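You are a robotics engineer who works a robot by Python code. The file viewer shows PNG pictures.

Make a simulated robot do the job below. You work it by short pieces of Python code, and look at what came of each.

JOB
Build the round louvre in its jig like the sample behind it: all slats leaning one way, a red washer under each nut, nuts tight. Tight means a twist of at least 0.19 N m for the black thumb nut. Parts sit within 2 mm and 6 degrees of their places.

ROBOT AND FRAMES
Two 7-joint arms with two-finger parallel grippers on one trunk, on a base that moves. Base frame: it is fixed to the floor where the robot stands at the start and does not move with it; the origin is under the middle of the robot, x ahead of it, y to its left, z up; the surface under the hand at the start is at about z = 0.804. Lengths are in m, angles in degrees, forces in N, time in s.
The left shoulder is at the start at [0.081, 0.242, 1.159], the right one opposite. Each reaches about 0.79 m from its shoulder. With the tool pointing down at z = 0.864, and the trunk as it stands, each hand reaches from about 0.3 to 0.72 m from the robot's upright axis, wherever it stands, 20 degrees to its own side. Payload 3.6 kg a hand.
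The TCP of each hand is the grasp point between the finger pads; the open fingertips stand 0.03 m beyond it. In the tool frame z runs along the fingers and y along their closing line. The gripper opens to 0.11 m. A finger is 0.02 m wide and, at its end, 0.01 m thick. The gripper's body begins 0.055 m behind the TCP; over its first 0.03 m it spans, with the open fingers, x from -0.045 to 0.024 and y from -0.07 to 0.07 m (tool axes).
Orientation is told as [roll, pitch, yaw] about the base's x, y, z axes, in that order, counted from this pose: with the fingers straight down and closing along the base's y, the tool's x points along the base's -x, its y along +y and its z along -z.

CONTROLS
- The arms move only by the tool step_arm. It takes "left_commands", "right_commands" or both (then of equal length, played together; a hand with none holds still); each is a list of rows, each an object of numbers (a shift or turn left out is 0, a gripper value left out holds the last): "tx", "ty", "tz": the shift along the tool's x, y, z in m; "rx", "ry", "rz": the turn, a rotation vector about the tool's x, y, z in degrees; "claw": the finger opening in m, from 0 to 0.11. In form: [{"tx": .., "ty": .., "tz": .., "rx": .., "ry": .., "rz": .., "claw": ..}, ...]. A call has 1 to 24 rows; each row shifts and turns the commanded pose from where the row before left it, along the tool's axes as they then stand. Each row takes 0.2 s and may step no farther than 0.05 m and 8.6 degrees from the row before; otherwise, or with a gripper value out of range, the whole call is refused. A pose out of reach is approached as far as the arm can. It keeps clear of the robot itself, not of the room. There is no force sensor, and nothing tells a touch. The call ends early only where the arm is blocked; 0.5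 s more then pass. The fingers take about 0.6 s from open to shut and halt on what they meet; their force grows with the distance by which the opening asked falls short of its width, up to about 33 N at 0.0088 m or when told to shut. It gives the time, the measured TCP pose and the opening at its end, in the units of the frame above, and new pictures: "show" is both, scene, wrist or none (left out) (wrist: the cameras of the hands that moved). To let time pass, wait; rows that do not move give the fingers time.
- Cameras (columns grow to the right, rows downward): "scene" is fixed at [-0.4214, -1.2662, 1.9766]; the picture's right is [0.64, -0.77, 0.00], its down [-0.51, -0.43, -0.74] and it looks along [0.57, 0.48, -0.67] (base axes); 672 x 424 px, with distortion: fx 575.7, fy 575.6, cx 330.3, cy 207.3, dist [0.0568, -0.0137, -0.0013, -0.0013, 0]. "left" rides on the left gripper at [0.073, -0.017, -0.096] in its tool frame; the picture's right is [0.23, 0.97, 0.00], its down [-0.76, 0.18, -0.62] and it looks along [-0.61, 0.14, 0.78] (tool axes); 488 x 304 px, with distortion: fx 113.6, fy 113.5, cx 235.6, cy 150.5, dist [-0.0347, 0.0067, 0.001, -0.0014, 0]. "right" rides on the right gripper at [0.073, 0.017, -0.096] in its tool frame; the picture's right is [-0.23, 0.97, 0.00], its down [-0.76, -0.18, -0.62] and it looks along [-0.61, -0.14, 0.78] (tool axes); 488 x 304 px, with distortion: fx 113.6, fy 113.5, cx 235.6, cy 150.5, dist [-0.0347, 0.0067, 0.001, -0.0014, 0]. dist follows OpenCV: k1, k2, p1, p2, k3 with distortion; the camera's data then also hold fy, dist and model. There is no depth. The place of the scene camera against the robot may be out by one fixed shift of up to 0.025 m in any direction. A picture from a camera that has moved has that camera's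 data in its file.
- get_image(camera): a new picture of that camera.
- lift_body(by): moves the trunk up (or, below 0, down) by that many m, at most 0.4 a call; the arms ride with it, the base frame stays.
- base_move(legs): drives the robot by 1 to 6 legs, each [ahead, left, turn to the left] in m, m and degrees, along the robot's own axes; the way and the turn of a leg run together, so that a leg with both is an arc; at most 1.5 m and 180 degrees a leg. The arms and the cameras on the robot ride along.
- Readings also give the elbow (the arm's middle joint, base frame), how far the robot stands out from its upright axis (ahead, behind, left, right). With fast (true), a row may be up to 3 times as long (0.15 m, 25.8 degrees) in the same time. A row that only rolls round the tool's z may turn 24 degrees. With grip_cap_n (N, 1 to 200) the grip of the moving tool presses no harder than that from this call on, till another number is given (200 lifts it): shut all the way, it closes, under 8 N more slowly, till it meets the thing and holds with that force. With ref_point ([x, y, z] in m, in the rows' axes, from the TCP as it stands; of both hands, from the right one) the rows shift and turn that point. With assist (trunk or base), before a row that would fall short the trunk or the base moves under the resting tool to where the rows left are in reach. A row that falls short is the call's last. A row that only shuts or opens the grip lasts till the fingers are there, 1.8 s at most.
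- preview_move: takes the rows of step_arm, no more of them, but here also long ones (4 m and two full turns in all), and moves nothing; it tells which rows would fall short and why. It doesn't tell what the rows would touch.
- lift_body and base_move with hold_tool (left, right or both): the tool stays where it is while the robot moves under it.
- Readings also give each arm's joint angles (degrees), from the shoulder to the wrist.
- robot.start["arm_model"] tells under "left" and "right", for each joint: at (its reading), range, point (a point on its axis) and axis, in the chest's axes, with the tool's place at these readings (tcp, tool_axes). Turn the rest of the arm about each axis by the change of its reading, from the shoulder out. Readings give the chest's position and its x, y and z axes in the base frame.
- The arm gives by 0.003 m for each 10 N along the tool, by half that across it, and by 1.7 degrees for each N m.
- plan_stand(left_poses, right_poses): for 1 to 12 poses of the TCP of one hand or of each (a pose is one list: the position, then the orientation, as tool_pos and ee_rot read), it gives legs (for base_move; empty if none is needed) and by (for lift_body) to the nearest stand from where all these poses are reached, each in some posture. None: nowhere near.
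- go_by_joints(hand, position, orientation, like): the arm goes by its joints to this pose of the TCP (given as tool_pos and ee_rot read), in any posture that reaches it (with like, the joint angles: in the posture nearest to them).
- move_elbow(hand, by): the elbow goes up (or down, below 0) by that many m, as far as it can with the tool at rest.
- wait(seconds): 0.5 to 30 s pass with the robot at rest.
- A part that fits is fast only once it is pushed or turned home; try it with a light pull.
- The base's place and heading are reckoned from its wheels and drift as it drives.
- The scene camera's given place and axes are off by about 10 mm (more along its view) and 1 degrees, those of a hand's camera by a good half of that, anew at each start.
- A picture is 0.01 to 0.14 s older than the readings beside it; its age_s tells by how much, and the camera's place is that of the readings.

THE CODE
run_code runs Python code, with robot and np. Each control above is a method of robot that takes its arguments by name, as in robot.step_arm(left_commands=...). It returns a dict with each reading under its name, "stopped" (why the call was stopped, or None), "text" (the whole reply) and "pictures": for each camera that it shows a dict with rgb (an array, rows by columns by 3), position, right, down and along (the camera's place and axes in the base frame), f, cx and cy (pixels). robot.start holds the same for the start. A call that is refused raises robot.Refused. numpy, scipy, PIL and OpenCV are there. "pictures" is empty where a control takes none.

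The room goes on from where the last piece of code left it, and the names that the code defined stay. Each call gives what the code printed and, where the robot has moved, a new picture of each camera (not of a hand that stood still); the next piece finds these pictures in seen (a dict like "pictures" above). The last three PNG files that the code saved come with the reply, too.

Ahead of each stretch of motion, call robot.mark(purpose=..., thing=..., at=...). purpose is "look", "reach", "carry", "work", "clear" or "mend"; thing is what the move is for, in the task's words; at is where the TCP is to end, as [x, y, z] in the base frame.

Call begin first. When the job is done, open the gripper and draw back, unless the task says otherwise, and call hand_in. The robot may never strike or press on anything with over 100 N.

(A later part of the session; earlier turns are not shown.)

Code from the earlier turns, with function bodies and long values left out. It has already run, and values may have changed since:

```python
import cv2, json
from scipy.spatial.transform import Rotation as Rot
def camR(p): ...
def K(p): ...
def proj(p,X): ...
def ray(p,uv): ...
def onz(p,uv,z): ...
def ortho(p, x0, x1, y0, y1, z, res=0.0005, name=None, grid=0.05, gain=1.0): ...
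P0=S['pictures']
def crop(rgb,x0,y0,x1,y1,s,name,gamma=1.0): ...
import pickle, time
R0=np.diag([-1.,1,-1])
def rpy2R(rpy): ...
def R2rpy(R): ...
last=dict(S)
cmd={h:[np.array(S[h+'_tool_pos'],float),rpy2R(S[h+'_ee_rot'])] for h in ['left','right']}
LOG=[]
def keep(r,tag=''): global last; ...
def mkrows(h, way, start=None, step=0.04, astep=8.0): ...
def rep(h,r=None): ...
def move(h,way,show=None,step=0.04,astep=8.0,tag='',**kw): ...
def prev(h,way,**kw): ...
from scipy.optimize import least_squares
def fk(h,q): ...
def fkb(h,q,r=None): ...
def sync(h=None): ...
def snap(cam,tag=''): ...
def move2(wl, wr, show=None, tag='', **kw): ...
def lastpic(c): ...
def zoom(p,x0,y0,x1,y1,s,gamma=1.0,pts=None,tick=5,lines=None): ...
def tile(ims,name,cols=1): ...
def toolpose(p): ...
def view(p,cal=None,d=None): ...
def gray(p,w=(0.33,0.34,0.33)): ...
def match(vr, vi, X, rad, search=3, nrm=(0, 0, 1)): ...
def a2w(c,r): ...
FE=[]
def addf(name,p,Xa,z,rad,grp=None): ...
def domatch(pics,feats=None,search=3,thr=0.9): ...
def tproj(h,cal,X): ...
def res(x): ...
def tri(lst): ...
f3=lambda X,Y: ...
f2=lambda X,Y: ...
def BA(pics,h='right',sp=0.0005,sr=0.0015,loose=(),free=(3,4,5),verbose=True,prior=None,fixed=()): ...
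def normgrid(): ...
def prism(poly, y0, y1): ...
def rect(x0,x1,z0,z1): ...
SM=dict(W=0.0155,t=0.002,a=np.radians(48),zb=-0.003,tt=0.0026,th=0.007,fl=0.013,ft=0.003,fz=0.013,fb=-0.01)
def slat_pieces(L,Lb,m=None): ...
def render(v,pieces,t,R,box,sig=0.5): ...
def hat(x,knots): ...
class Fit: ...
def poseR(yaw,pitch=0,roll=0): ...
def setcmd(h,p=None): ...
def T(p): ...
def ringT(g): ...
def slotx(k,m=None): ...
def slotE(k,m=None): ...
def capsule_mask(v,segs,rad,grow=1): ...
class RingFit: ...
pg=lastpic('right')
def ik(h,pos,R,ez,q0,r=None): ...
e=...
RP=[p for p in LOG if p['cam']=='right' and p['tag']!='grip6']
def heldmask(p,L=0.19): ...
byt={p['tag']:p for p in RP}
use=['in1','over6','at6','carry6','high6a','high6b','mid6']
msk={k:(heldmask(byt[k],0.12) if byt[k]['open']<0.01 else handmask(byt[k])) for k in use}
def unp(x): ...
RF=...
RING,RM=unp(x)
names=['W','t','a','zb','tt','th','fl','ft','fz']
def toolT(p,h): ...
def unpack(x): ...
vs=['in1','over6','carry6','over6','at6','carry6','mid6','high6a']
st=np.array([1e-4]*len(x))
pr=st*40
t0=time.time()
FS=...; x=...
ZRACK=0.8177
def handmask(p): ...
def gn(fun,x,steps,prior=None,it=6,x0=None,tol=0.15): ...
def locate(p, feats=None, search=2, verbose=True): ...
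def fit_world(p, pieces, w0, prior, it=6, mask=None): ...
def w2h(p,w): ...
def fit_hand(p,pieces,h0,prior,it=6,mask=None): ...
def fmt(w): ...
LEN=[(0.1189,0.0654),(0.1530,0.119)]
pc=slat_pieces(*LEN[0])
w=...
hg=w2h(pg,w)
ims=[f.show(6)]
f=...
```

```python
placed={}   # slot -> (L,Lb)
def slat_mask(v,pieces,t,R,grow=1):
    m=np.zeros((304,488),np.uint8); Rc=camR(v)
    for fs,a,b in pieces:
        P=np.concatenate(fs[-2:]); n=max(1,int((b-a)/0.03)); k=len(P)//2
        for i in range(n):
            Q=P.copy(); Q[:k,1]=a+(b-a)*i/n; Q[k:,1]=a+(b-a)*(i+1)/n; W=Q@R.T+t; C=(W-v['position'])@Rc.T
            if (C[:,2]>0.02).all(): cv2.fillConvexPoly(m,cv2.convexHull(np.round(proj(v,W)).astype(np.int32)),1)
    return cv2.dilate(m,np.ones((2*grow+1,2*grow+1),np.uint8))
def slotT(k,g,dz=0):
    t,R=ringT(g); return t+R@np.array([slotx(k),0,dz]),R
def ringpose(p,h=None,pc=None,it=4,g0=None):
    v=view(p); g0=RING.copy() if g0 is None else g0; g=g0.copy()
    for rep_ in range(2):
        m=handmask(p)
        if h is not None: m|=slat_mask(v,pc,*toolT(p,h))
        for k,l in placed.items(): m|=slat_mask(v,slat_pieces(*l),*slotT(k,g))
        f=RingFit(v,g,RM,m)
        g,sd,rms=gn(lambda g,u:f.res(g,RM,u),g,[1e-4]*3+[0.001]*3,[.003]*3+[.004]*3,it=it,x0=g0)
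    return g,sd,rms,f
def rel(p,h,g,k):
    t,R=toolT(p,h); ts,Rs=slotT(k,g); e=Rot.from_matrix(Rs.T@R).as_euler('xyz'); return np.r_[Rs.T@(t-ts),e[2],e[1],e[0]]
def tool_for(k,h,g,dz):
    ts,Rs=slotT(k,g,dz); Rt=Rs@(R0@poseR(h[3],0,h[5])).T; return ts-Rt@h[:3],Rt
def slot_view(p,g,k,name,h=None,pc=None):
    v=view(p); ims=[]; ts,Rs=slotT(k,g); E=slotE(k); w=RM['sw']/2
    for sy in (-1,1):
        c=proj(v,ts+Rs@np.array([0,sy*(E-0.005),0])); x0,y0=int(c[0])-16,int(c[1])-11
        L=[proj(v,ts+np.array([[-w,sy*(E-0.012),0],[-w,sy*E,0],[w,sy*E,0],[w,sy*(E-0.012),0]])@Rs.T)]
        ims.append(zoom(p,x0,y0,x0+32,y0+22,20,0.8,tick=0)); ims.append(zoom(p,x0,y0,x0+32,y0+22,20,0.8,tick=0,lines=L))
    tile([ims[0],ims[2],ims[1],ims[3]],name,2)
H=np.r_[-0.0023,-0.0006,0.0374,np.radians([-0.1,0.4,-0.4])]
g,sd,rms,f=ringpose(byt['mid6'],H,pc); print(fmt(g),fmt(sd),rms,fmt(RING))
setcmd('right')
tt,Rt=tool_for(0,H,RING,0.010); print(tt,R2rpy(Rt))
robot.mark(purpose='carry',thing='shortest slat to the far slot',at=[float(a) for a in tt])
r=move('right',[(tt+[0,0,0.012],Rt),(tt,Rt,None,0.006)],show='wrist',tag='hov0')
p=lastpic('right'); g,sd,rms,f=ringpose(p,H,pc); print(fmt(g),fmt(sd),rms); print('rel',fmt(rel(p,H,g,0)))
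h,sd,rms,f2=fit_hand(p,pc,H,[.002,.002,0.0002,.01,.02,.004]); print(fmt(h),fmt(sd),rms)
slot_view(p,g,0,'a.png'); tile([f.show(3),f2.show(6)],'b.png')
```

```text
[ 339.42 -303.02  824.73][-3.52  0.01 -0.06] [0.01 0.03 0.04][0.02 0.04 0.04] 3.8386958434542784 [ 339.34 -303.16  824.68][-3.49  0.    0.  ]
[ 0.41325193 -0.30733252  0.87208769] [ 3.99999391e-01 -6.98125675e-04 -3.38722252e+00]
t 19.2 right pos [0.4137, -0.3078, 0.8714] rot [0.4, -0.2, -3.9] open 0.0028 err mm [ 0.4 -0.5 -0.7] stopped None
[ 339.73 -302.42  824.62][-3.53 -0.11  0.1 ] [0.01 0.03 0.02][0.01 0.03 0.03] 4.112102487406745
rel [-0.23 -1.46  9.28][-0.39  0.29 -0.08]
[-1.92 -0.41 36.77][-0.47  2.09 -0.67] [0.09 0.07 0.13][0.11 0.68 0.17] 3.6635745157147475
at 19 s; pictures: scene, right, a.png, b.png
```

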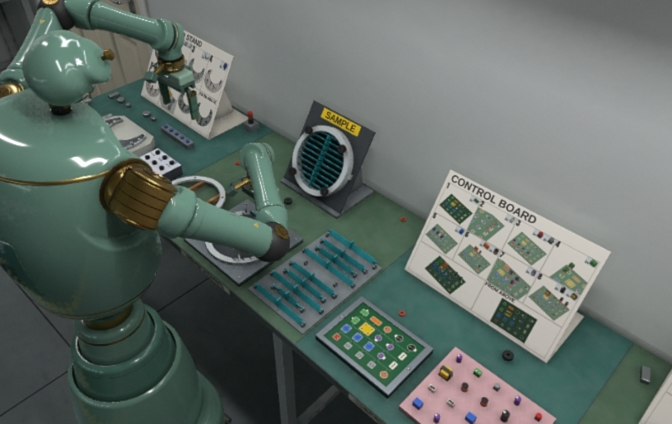

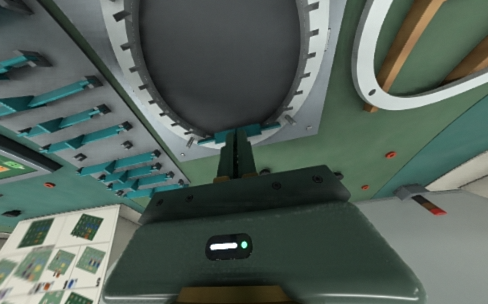

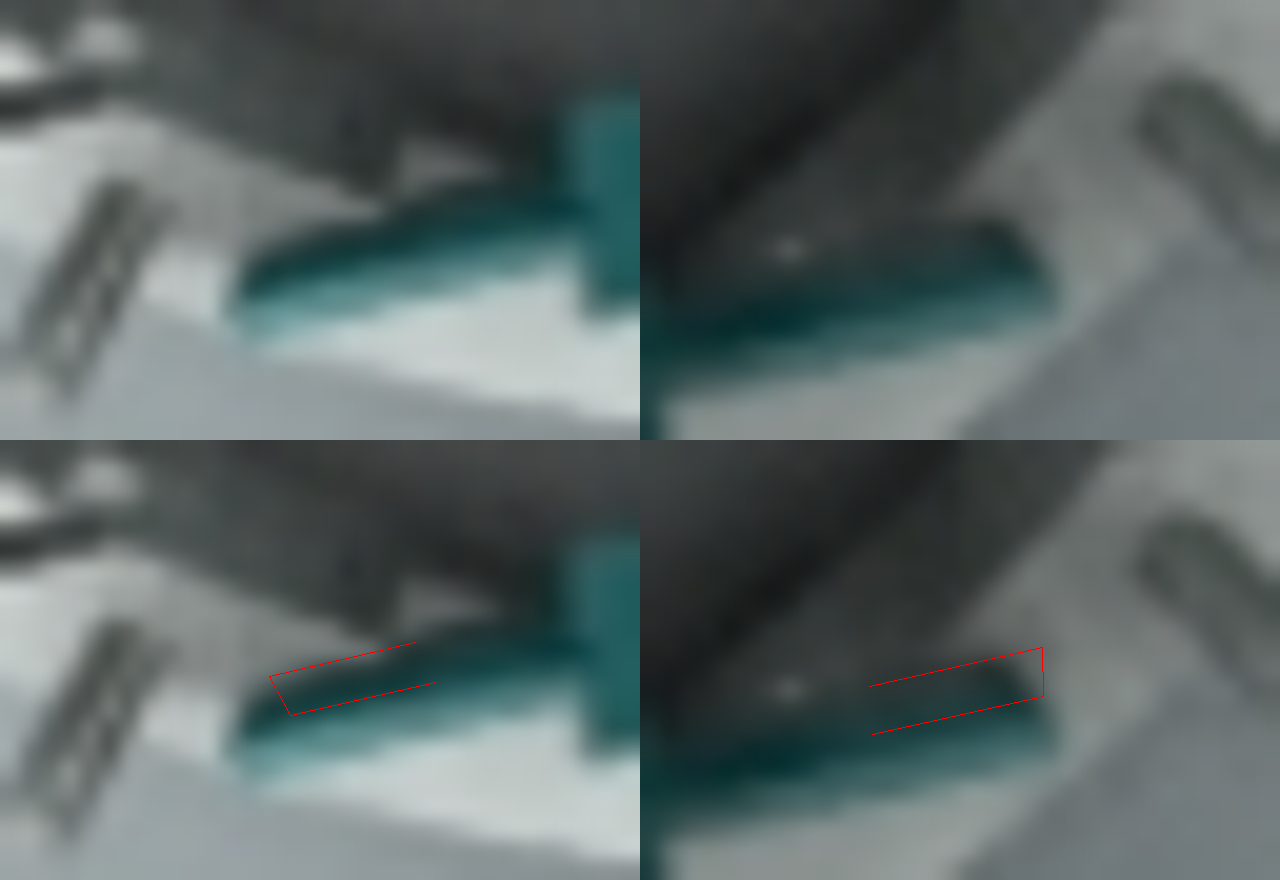

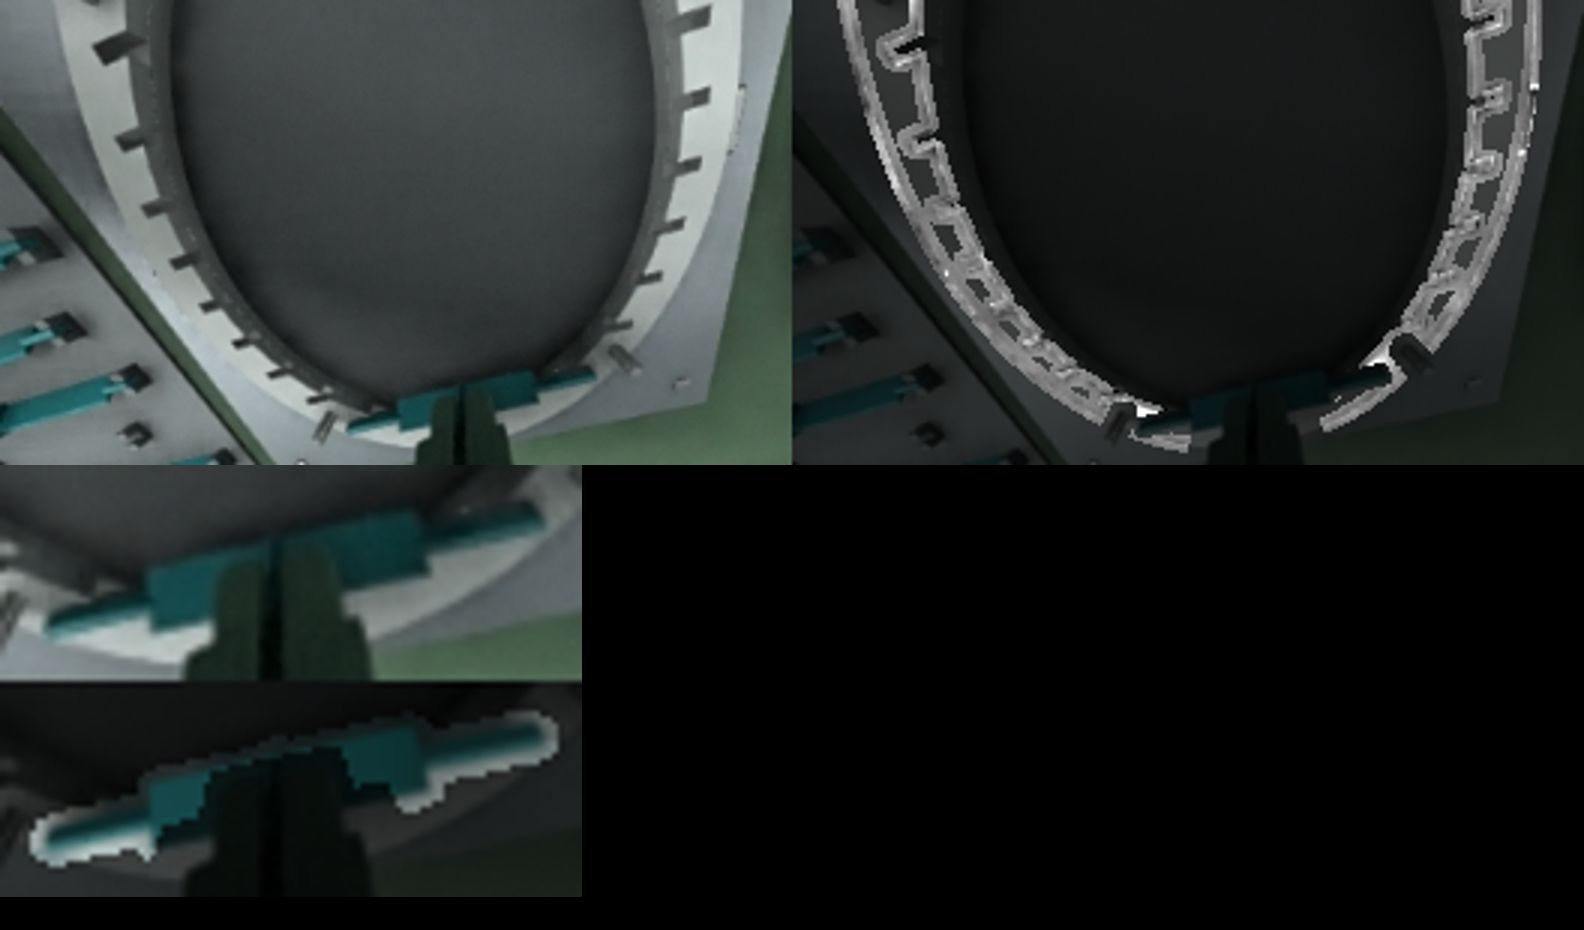

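```python
def corrected(e,dz,g=None,gain=1.0):
    t,R=ringT(RING); p,Q=cmd['right']
    dR=R@poseR(-e[3]*gain,0,-e[5]*gain*(abs(e[5])>0.002))@R.T
    piv=p+Q@H[:3]
    return piv+R@np.array([-e[0]*gain,-e[1]*gain,dz])-dR@Q@H[:3],dR@Q
def check(k,tag=None,pic=False):
    global g,e
    p=lastpic('right'); g,sd,rms,f=ringpose(p,H,pc,it=3); e=rel(p,H,g,k)
    print('  ring',fmt(g),round(rms,1),' rel',fmt(e))
    if pic: slot_view(p,g,k,'a.png')
    return e
e=rel(p,H,g,0)
r=move('right',[corrected(e,-0.001)],show='wrist',tag='hov0b')
e=check(0,pic=True)
```

```text
t 19.8 right pos [0.4128, -0.308, 0.8693] rot [0.5, -0.3, -3.2] open 0.0028 err mm [-0.8 -2.1 -1.8] stopped None
  ring [ 340.2  -303.44  824.67][-3.48 -0.25  0.14] 4.1  rel [-0.24 -0.62  7.22][ 0.15  0.37 -0.13]
at 20 s; pictures: scene, a.png
```

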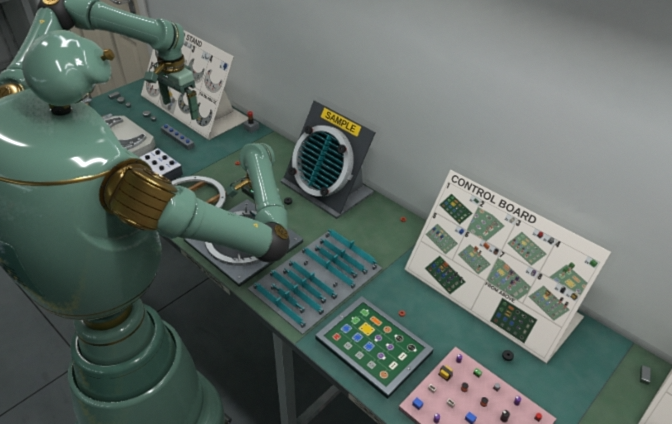

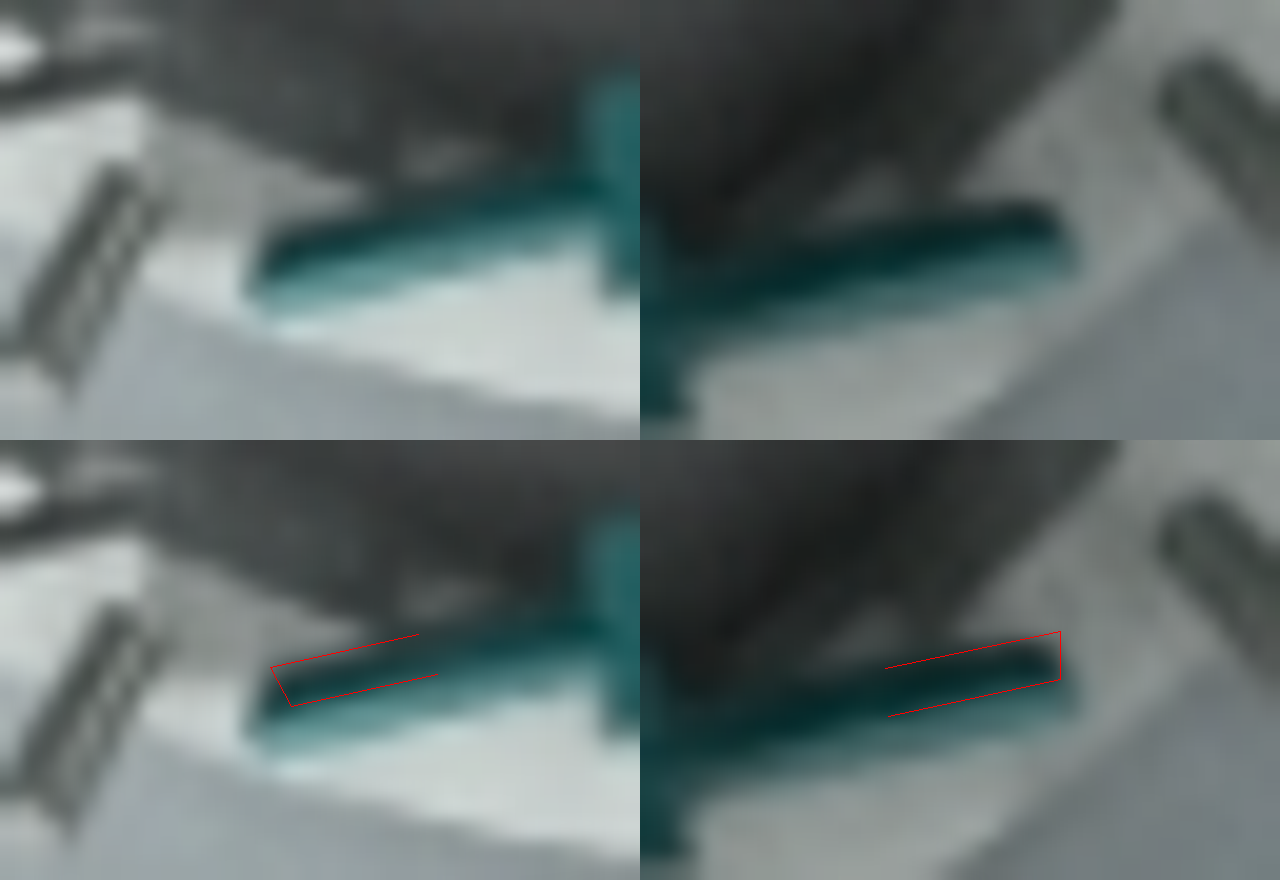

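```python
e2=e.copy(); e2[3:]=0
a=corrected(e2,0.0,gain=0.9)
r=move('right',[a,(a[0]+[0,0,-0.004],None,None,0.002)],show='wrist',tag='ins0')
e=check(0,pic=True)
h,sd,rms,f2=fit_hand(lastpic('right'),pc,H,[.002,.002,0.001,.01,.02,.004]); print(fmt(h),fmt(sd),rms)
```

```text
t 20.6 right pos [0.4139, -0.3071, 0.8667] rot [0.5, -0.4, -3.3] open 0.0028 err mm [ 0.1 -1.7 -0.4] stopped None
  ring [ 339.65 -303.67  824.77][-3.38 -0.27  0.15] 3.9  rel [0.51 0.24 3.44][-0.01  0.26 -0.16]
[-1.51 -0.36 35.54][-0.37 -0.22 -0.67] [0.1  0.08 0.17][0.11 0.64 0.18] 3.3687326234513493
at 21 s; pictures: scene, right, a.png
```

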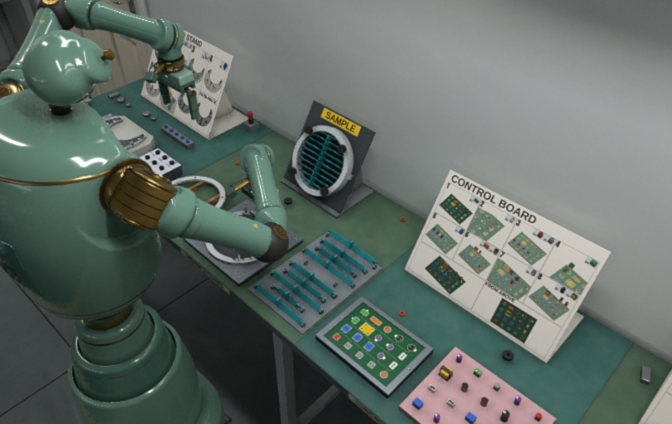

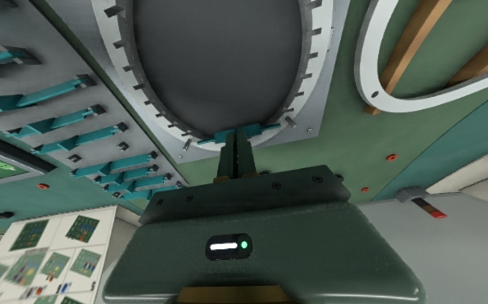

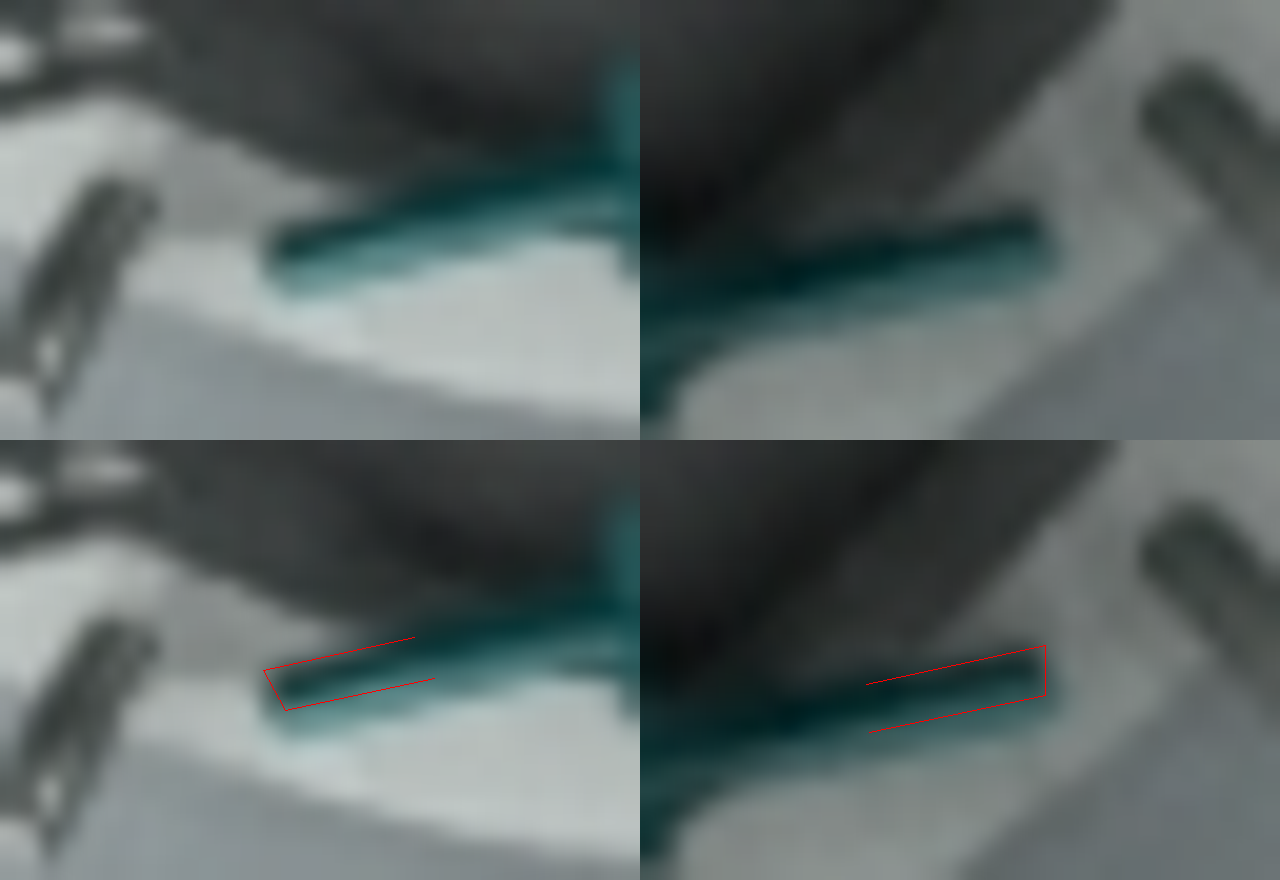

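```python
robot.mark(purpose='work',thing='press the slat home',at=[0.413,-0.307,0.861])
e2=e.copy(); e2[3:]=0
a=corrected(e2,-0.0055,gain=0.7)
r=move('right',[(a[0],None,None,0.002)],show='wrist',tag='home0')
e=check(0,pic=True)
h,sd,rms,f2=fit_hand(lastpic('right'),pc,H,[.002,.002,0.0002,.01,.02,.004]); print(fmt(h),fmt(sd),rms)
```

```text
t 21.7 right pos [0.4146, -0.3061, 0.861] rot [0.5, -0.3, -3.3] open 0.0028 err mm [ 1.2 -0.6 -0.6] stopped None
  ring [ 340.31 -302.5   824.57][-3.47 -0.18  0.14] 4.0  rel [ 0.56  0.1  -1.32][ 0.04  0.29 -0.13]
[-2.98  0.08 37.25][-0.43 -1.73 -0.46] [0.13 0.14 0.18][0.15 0.86 0.21] 4.1727250927612545
at 22 s; pictures: scene, right, a.png
```

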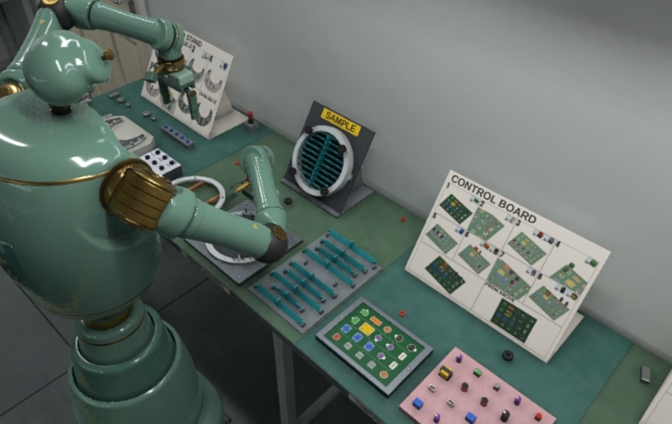

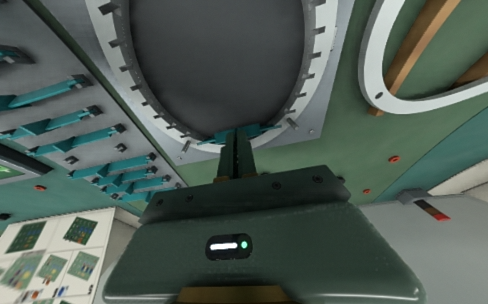

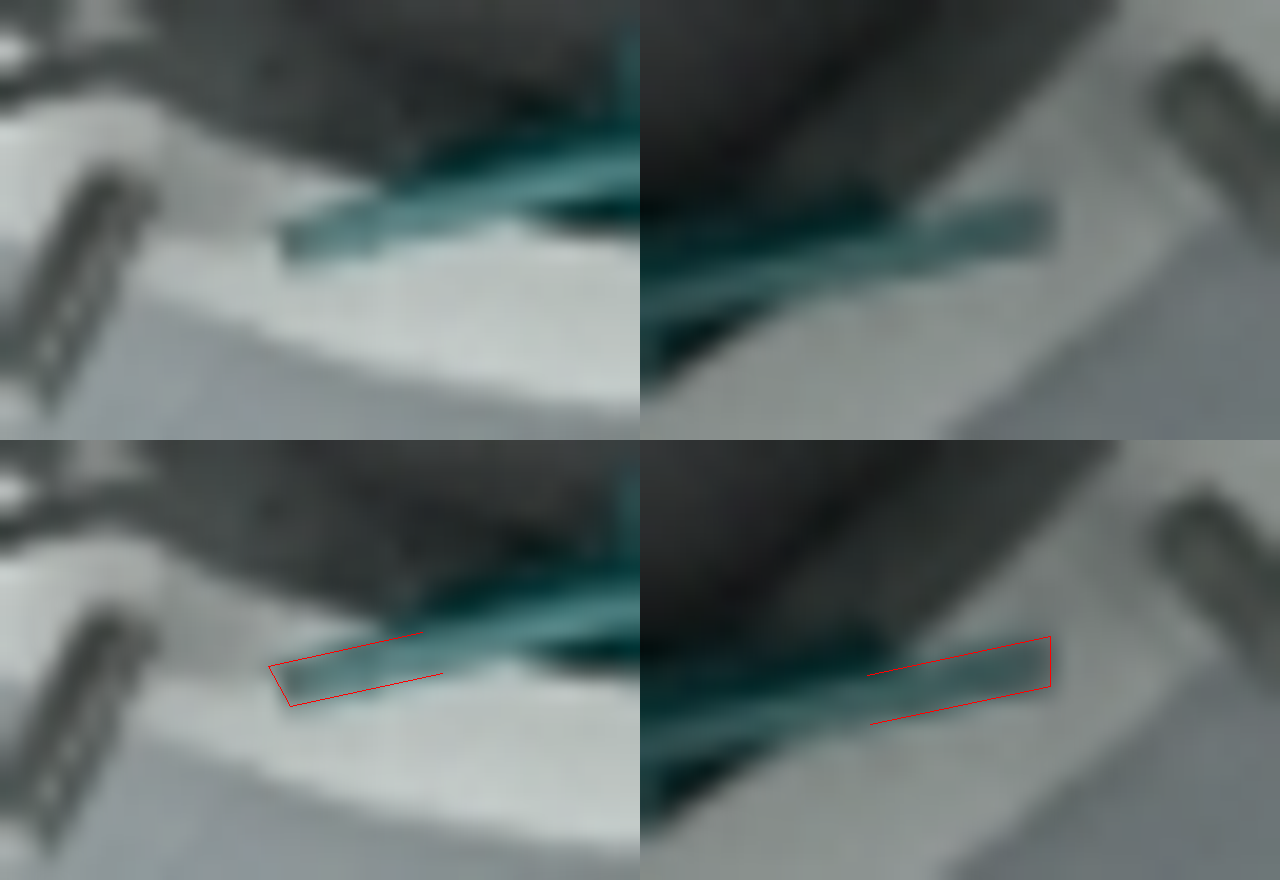

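```python
p0=cmd['right'][0].copy()
r=move('right',[(p0+[-0.0003,0,-0.0035],None,None,0.002)],show='wrist',tag='press0'); e=check(0)
h,sd,rms,f2=fit_hand(lastpic('right'),pc,H,[.002,.002,0.0002,.01,.02,.004]); print(fmt(h),fmt(sd),rms)
robot.mark(purpose='work',thing='light pull on the slat',at=[0.413,-0.307,0.865])
r=move('right',[(p0+[-0.0003,0,0.0035],None,None,0.003)],show='wrist',tag='pull0'); e=check(0,pic=True)
h,sd,rms,f2=fit_hand(lastpic('right'),pc,H,[.002,.002,0.0002,.01,.02,.004]); print(fmt(h),fmt(sd),rms)
```

```text
t 22.2 right pos [0.414, -0.3061, 0.8603] rot [0.2, -0.4, -3.3] open 0.0028 err mm [ 0.9 -0.6  2.2] stopped None
  ring [ 339.59 -303.44  824.11][-3.41 -0.36  0.11] 4.0  rel [ 0.78  0.35 -2.05][ 0.05  0.28 -0.24]
[-3.05  0.24 37.22][-0.77 -1.88 -0.44] [0.13 0.14 0.18][0.15 0.88 0.21] 4.333709156616993
t 23.1 right pos [0.413, -0.3058, 0.8637] rot [0.3, -0.2, -3.3] open 0.0028 err mm [-0.1 -0.3 -1.4] stopped None
  ring [ 339.01 -302.66  824.58][-3.3  -0.11  0.04] 3.9  rel [ 0.93 -0.28  1.56][-0.06  0.3  -0.1 ]
[-2.23 -0.42 36.88][-0.12 -1.35 -0.56] [0.1  0.09 0.15][0.12 0.7  0.19] 3.5471676294524697
at 23 s; pictures: scene, right, a.png
```

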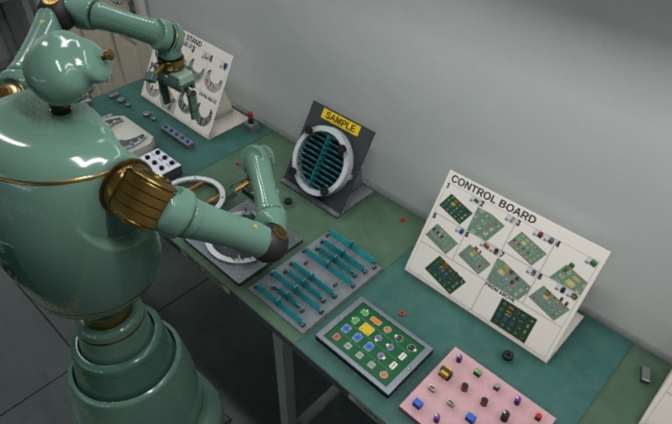

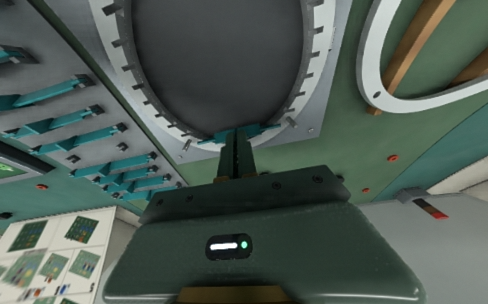

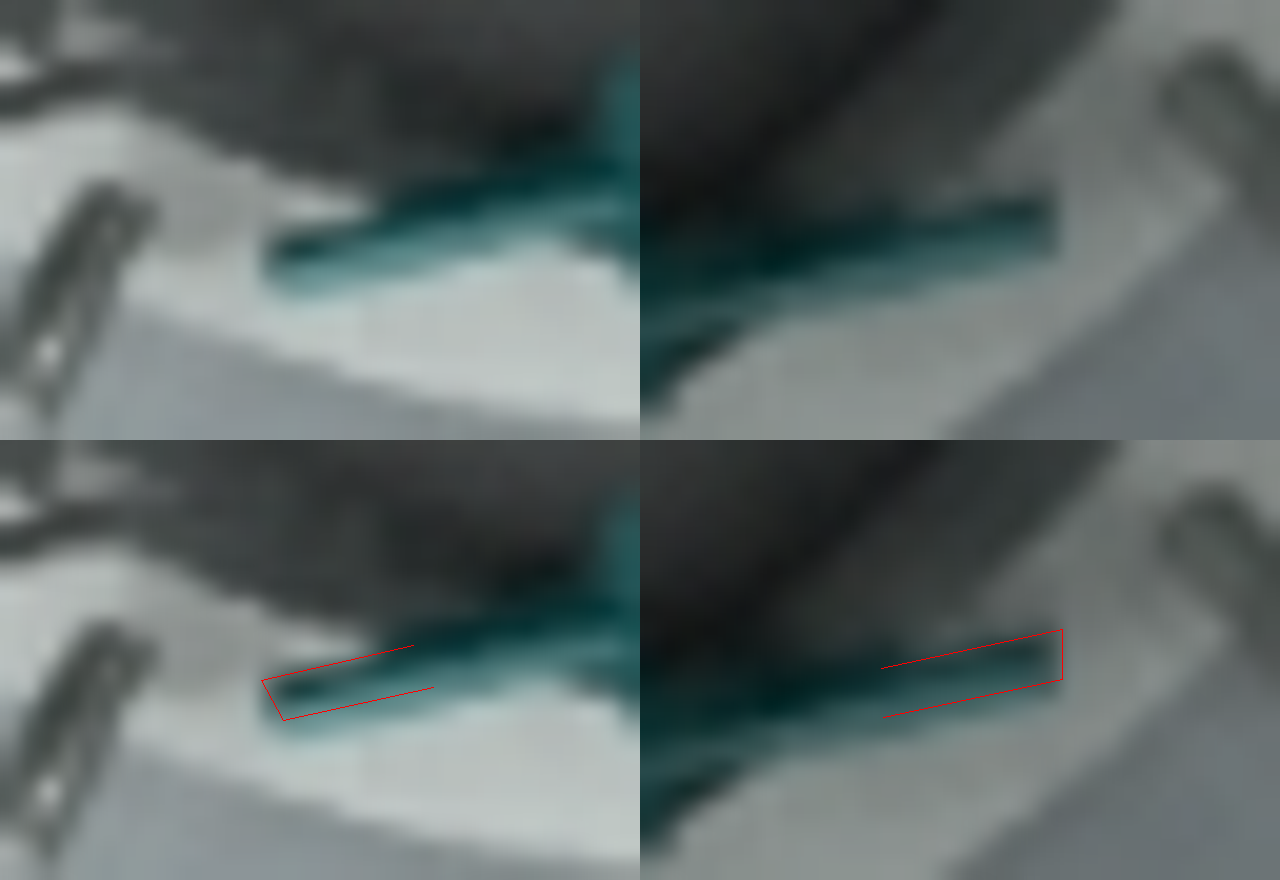

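```python
robot.mark(purpose='work',thing='seat the slat',at=[0.413,-0.306,0.861])
r=move('right',[(p0+[-0.0006,0,0.0],None,None,0.003),(None,None,0.018)],show='wrist',tag='rel0')
placed[0]=LEN[0]
robot.mark(purpose='clear',thing='first slat',at=[0.413,-0.306,0.90])
r=move('right',[(p0+[-0.0006,0,0.015],None,None,0.015),(p0+[0,0,0.04],None,None)],show='wrist',tag='up0')
p=lastpic('right'); g,sd,rms,f=ringpose(p); ts,Rs=slotT(0,g)
w,sd,rms,f=fit_world(p,pc,np.r_[ts,g[3],0,0],[.002,.002,.002,.02,.1,.01]); print(fmt(np.r_[Rs.T@(w[:3]-ts),w[3]-g[3],w[4:]]),fmt(sd),rms)
tile([zoom(p,170,85,310,150,10,0.7)],'a.png')
tile([zoom(byt['carry6'],130,140,230,200,12,0.7),zoom(byt['high6a'],140,140,240,200,12,0.7)],'b.png')
```

```text
t 24.0 right pos [0.4123, -0.3073, 0.8595] rot [0.4, -0.2, -3.0] open 0.0179 err mm [-0.5 -1.8 -2.1] stopped None
t 24.9 right pos [0.4112, -0.3094, 0.8999] rot [0.5, -0.3, -3.0] open 0.0179 err mm [-2.2 -3.9 -1.7] stopped None
[-0.65  0.04  3.15][  0.02 -12.79   1.03] [0.22 0.12 0.44][0.11 0.77 0.33] 4.109797504072986
at 25 s; pictures: scene, right, a.png, b.png
```

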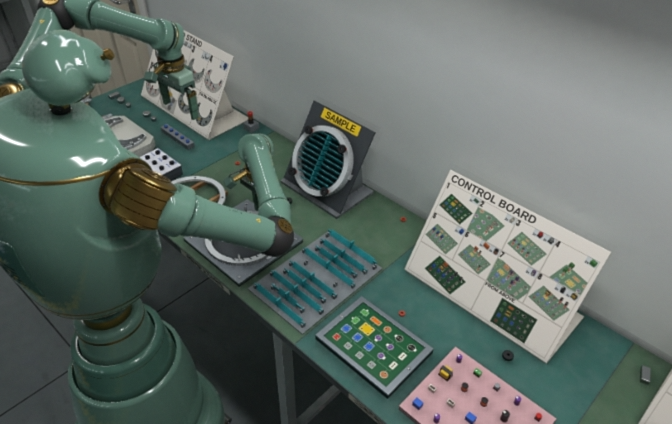

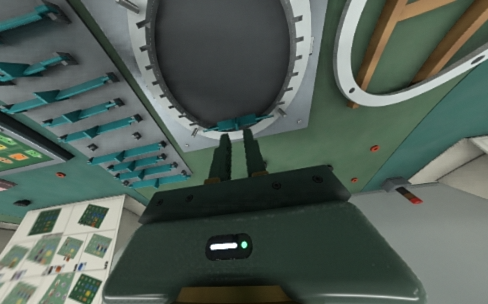

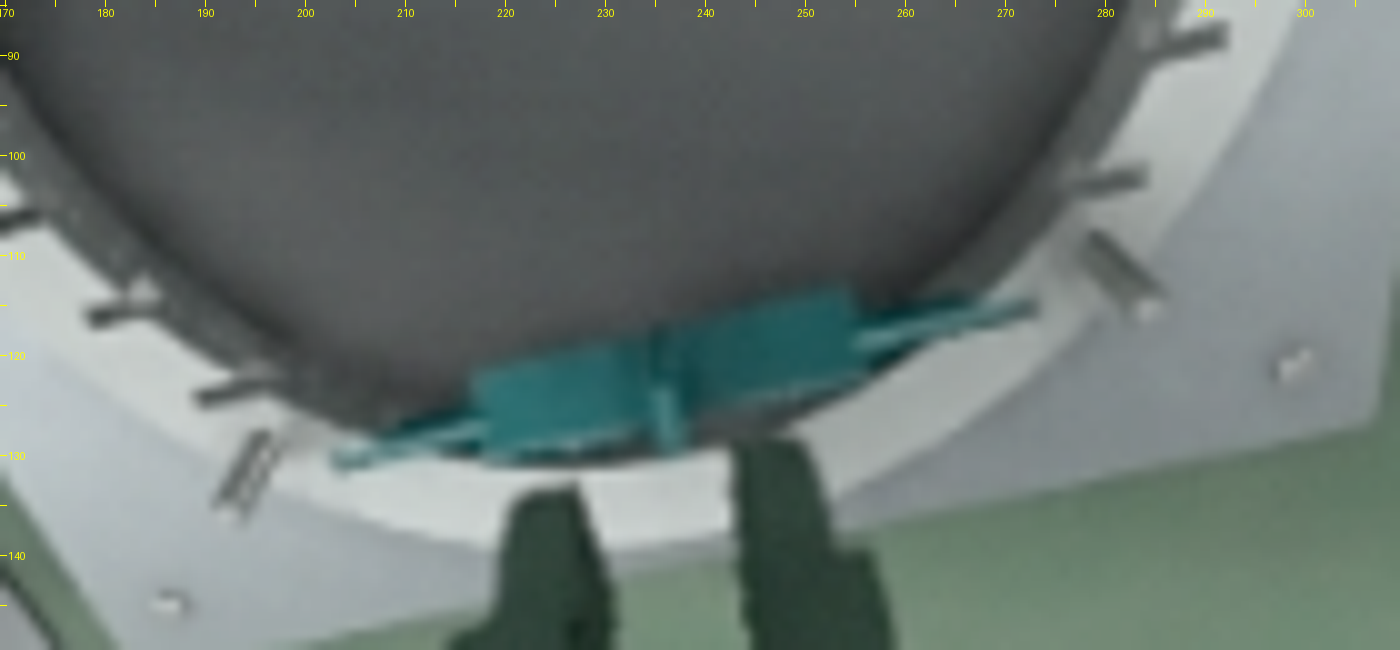

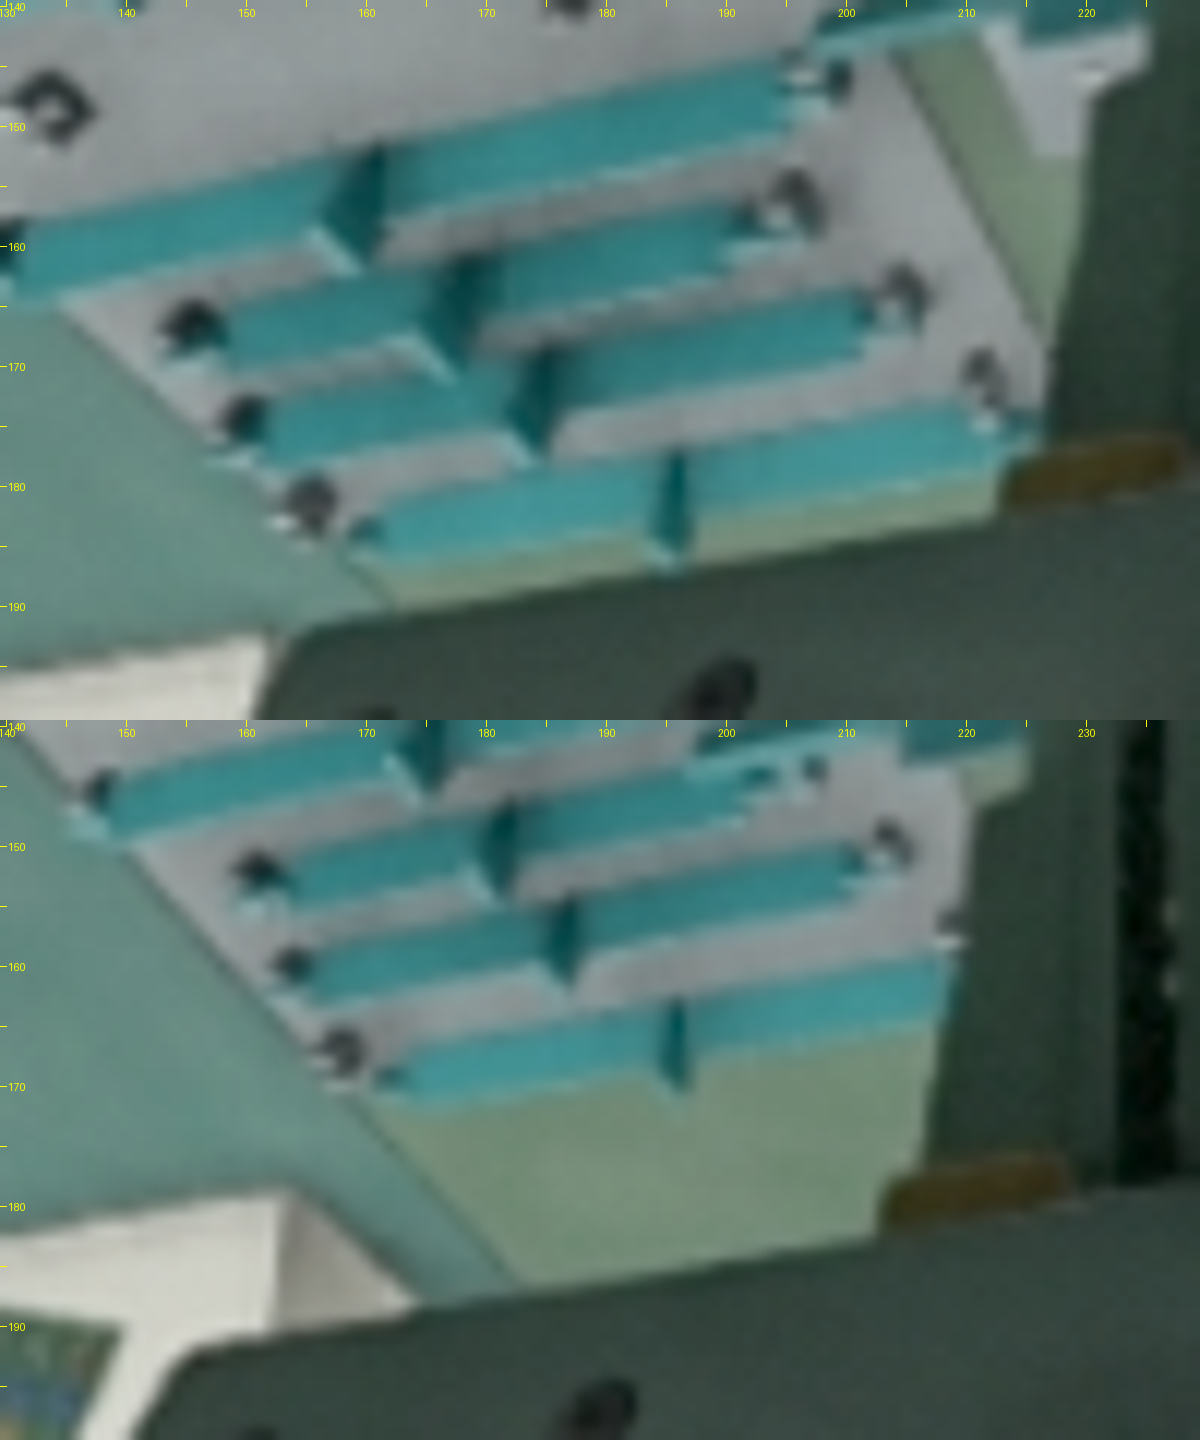

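```python
def ringref(p,g):
    t,R=view(p)['T']; tg,Rg=ringT(g); t0,R0_=ringT(RING); M=R0_@Rg.T
    return t0+M@(t-tg),M@R
for tag in ['hov0','hov0b','ins0','home0','rel0','up0']:
    p=[q for q in LOG if q['tag']==tag][-1]; g,_,_,_=ringpose(p,H if tag!='up0' else None,pc,it=3); t,R=ringref(p,g); print(tag,np.round(t*1000,1),np.round(R2rpy(R),2),np.round(p['tp']*1000,1))
print(cmd['right'][0],last['text'])
LEN=[(0.1189,0.0654),(0.1530,0.119),(0.174,0.147),(0.187,0.164),(0.193,0.174)]
RK={1:(0.234,3),2:(0.264,0),3:(0.294,4),4:(0.324,1),5:(0.354,2),7:(0.414,4),8:(0.444,1),9:(0.474,2)}
def fit_multi(tags,w0,L0,prior,it=5):
    x=np.r_[w0,L0]; x0=x.copy(); st=[1e-4]*3+[0.002,0.01,0.002,1e-4,1e-4]
    for k in range(2):
        FS=[]
        for t in tags:
            p=byt[t]; mk=heldmask(p,0.12) if p['open']<0.01 else handmask(p)
            FS.append(Fit(view(p),slat_pieces(*x[6:]),x[:3],poseR(*x[3:6]),mask=mk))
        x,sd,rms=gn(lambda x,u:np.concatenate([f.res(slat_pieces(*x[6:]),x[:3],poseR(*x[3:6]),u) for f in FS]),x,st,prior,it=it,x0=x0)
    return x,sd,rms,FS
RW={}
for n,tags in {1:['in1','high6b','high6a'],3:['in1','over6','high6b'],4:['over6','at6','high6b'],5:['over6','at6','in1'],7:['at6','carry6','over6'],8:['at6','carry6','high6a'],9:['at6','carry6','high6a']}.items():
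    x0,li=RK[n]; x,sd,rms,FS=fit_multi(tags,[x0,-0.5492-(x0-0.264)*0.062,ZRACK,-0.0605,0,0],LEN[li],[.002,.002,1e-5,.01,.03,1e-4,.003,.003],it=3)
    RW[n]=x; print(n,fmt(x[:6]),np.round(x[6:]*1000,1),round(rms,1))
```

```text
hov0 [ 412.9 -308.7  871.4] [ 0.31 -0.12 -3.78] [ 413.7 -307.8  871.4]
hov0b [ 413.  -307.9  869.3] [ 0.27 -0.05 -3.24] [ 412.8 -308.   869.3]
ins0 [ 413.7 -307.   865.5] [ 0.24 -0.15 -3.4 ] [ 413.9 -307.1  866.7]
home0 [ 413.7 -307.2  860.8] [ 0.27 -0.11 -3.35] [ 414.6 -306.1  861. ]
rel0 [ 413.3 -306.9  859.7] [ 0.35 -0.08 -3.17] [ 412.3 -307.3  859.5]
up0 [ 412.5 -307.9  899.8] [ 0.34 -0.27 -3.2 ] [ 411.2 -309.4  899.9]
[ 0.41344008 -0.30551013  0.90158769] t: 24.9
left_tool_pos: [0.4, -0.0201, 1.122]
left_ee_rot: [0.0, 0.2, 0.0]
left_opening: 0.11
left_joint angles: [123.4, 36.9, -108.8, 108.9, 139.9, -98.2, 97.0]
left_elbow: [0.2616, 0.235, 1.341]
right_tool_pos: [0.4112, -0.3094, 0.8999]
right_ee_rot: [0.5, -0.3, -3.0]
right_opening: 0.0179
right_joint angles: [52.7, 27.5, -58.2, 101.0, 99.4, -128.4, 107.3]
right_elbow: [0.2422, -0.5386, 1.0405]
right joints allow a turn about the tool's z of: [60.0, -290.0]
trunk travel left (down, up): [-0.345, 0.418]
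robot x, y, heading: [-0.0381, -0.1761, 0.1]
stands out: [0.504, 0.303, 0.476, 0.437]
chest position: [0.0017, -0.1758, 1.2326]
chest axes: [[0.9939, 0.0017, -0.1102], [-0.0017, 1.0, -0.0001], [0.1102, 0.0003, 0.9939]]
1 [ 234.44 -547.34  817.7 ][-3.42  0.07  0.  ] [187.3 165. ] 3.5
3 [ 294.2 -551.1  817.7][-3.45 -0.24  0.  ] [194.1 174.2] 3.6
4 [ 324.08 -552.84  817.7 ][-3.46 -0.25  0.  ] [154.1 118.8] 3.8
5 [ 354.15 -554.71  817.7 ][-3.5  -0.82  0.  ] [171.3 148.6] 3.7
7 [ 414.29 -558.69  817.7 ][-3.42 -0.81  0.  ] [190.3 175.4] 3.7
8 [ 444.4  -561.06  817.7 ][-3.44 -1.56  0.  ] [149.7 119.4] 3.9
9 [ 474.06 -562.82  817.7 ][-2.73 -2.86 -0.  ] [174.5 149.6] 4.0
at 25 s; pictures: none, as the robot has not moved
```

```python
LEN=[(0.1190,0.0654),(0.1532,0.119),(0.1742,0.1487),(0.1872,0.165),(0.1935,0.1745)]
vc,vh,vo,vi_=[view(byt[k]) for k in ('carry6','high6a','over6','in1')]
print(tri([(vc,(158.7,184.3)),(vh,(170.8,169.3))]))
print(tri([(vc,(215.5,175.3)),(vo,(130+803/5-.5,825/5-.5))]))
print(tri([(vc,(186,186.5)),(vh,(196.3,170.3)),(vi_,(100+598/4-.5,682/4-.5))]))
print(tri([(vc,(185.7,177.3)),(vh,(195.8,162.5)),(vi_,(248.3,163))]))
tile([zoom(byt['high6b'],185,140,265,190,14,0.7),zoom(byt['over6'],215,145,295,195,14,0.7)],'a.png')
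tile([zoom(P0['left'],0,50,120,105,11,0.7),zoom(P0['scene'],320,222,390,280,12,0.7)],'b.png')
```

```text
(array([ 0.50450039, -0.64297248,  0.81696511]), [array([-0.21, -0.12]), array([0.18, 0.11])])
(array([ 0.51802648, -0.46569354,  0.81781709]), [array([-0.02, -0.16]), array([0.04, 0.18])])
(array([ 0.52374146, -0.55724649,  0.8279474 ]), [array([ 0.07, -0.75]), array([-0.19,  0.16]), array([0.15, 0.45])])
(array([ 0.50812983, -0.55549191,  0.80854988]), [array([ 0.01, -0.49]), array([-0.09,  0.13]), array([0.08, 0.28])])
at 25 s; pictures: a.png, b.png
```

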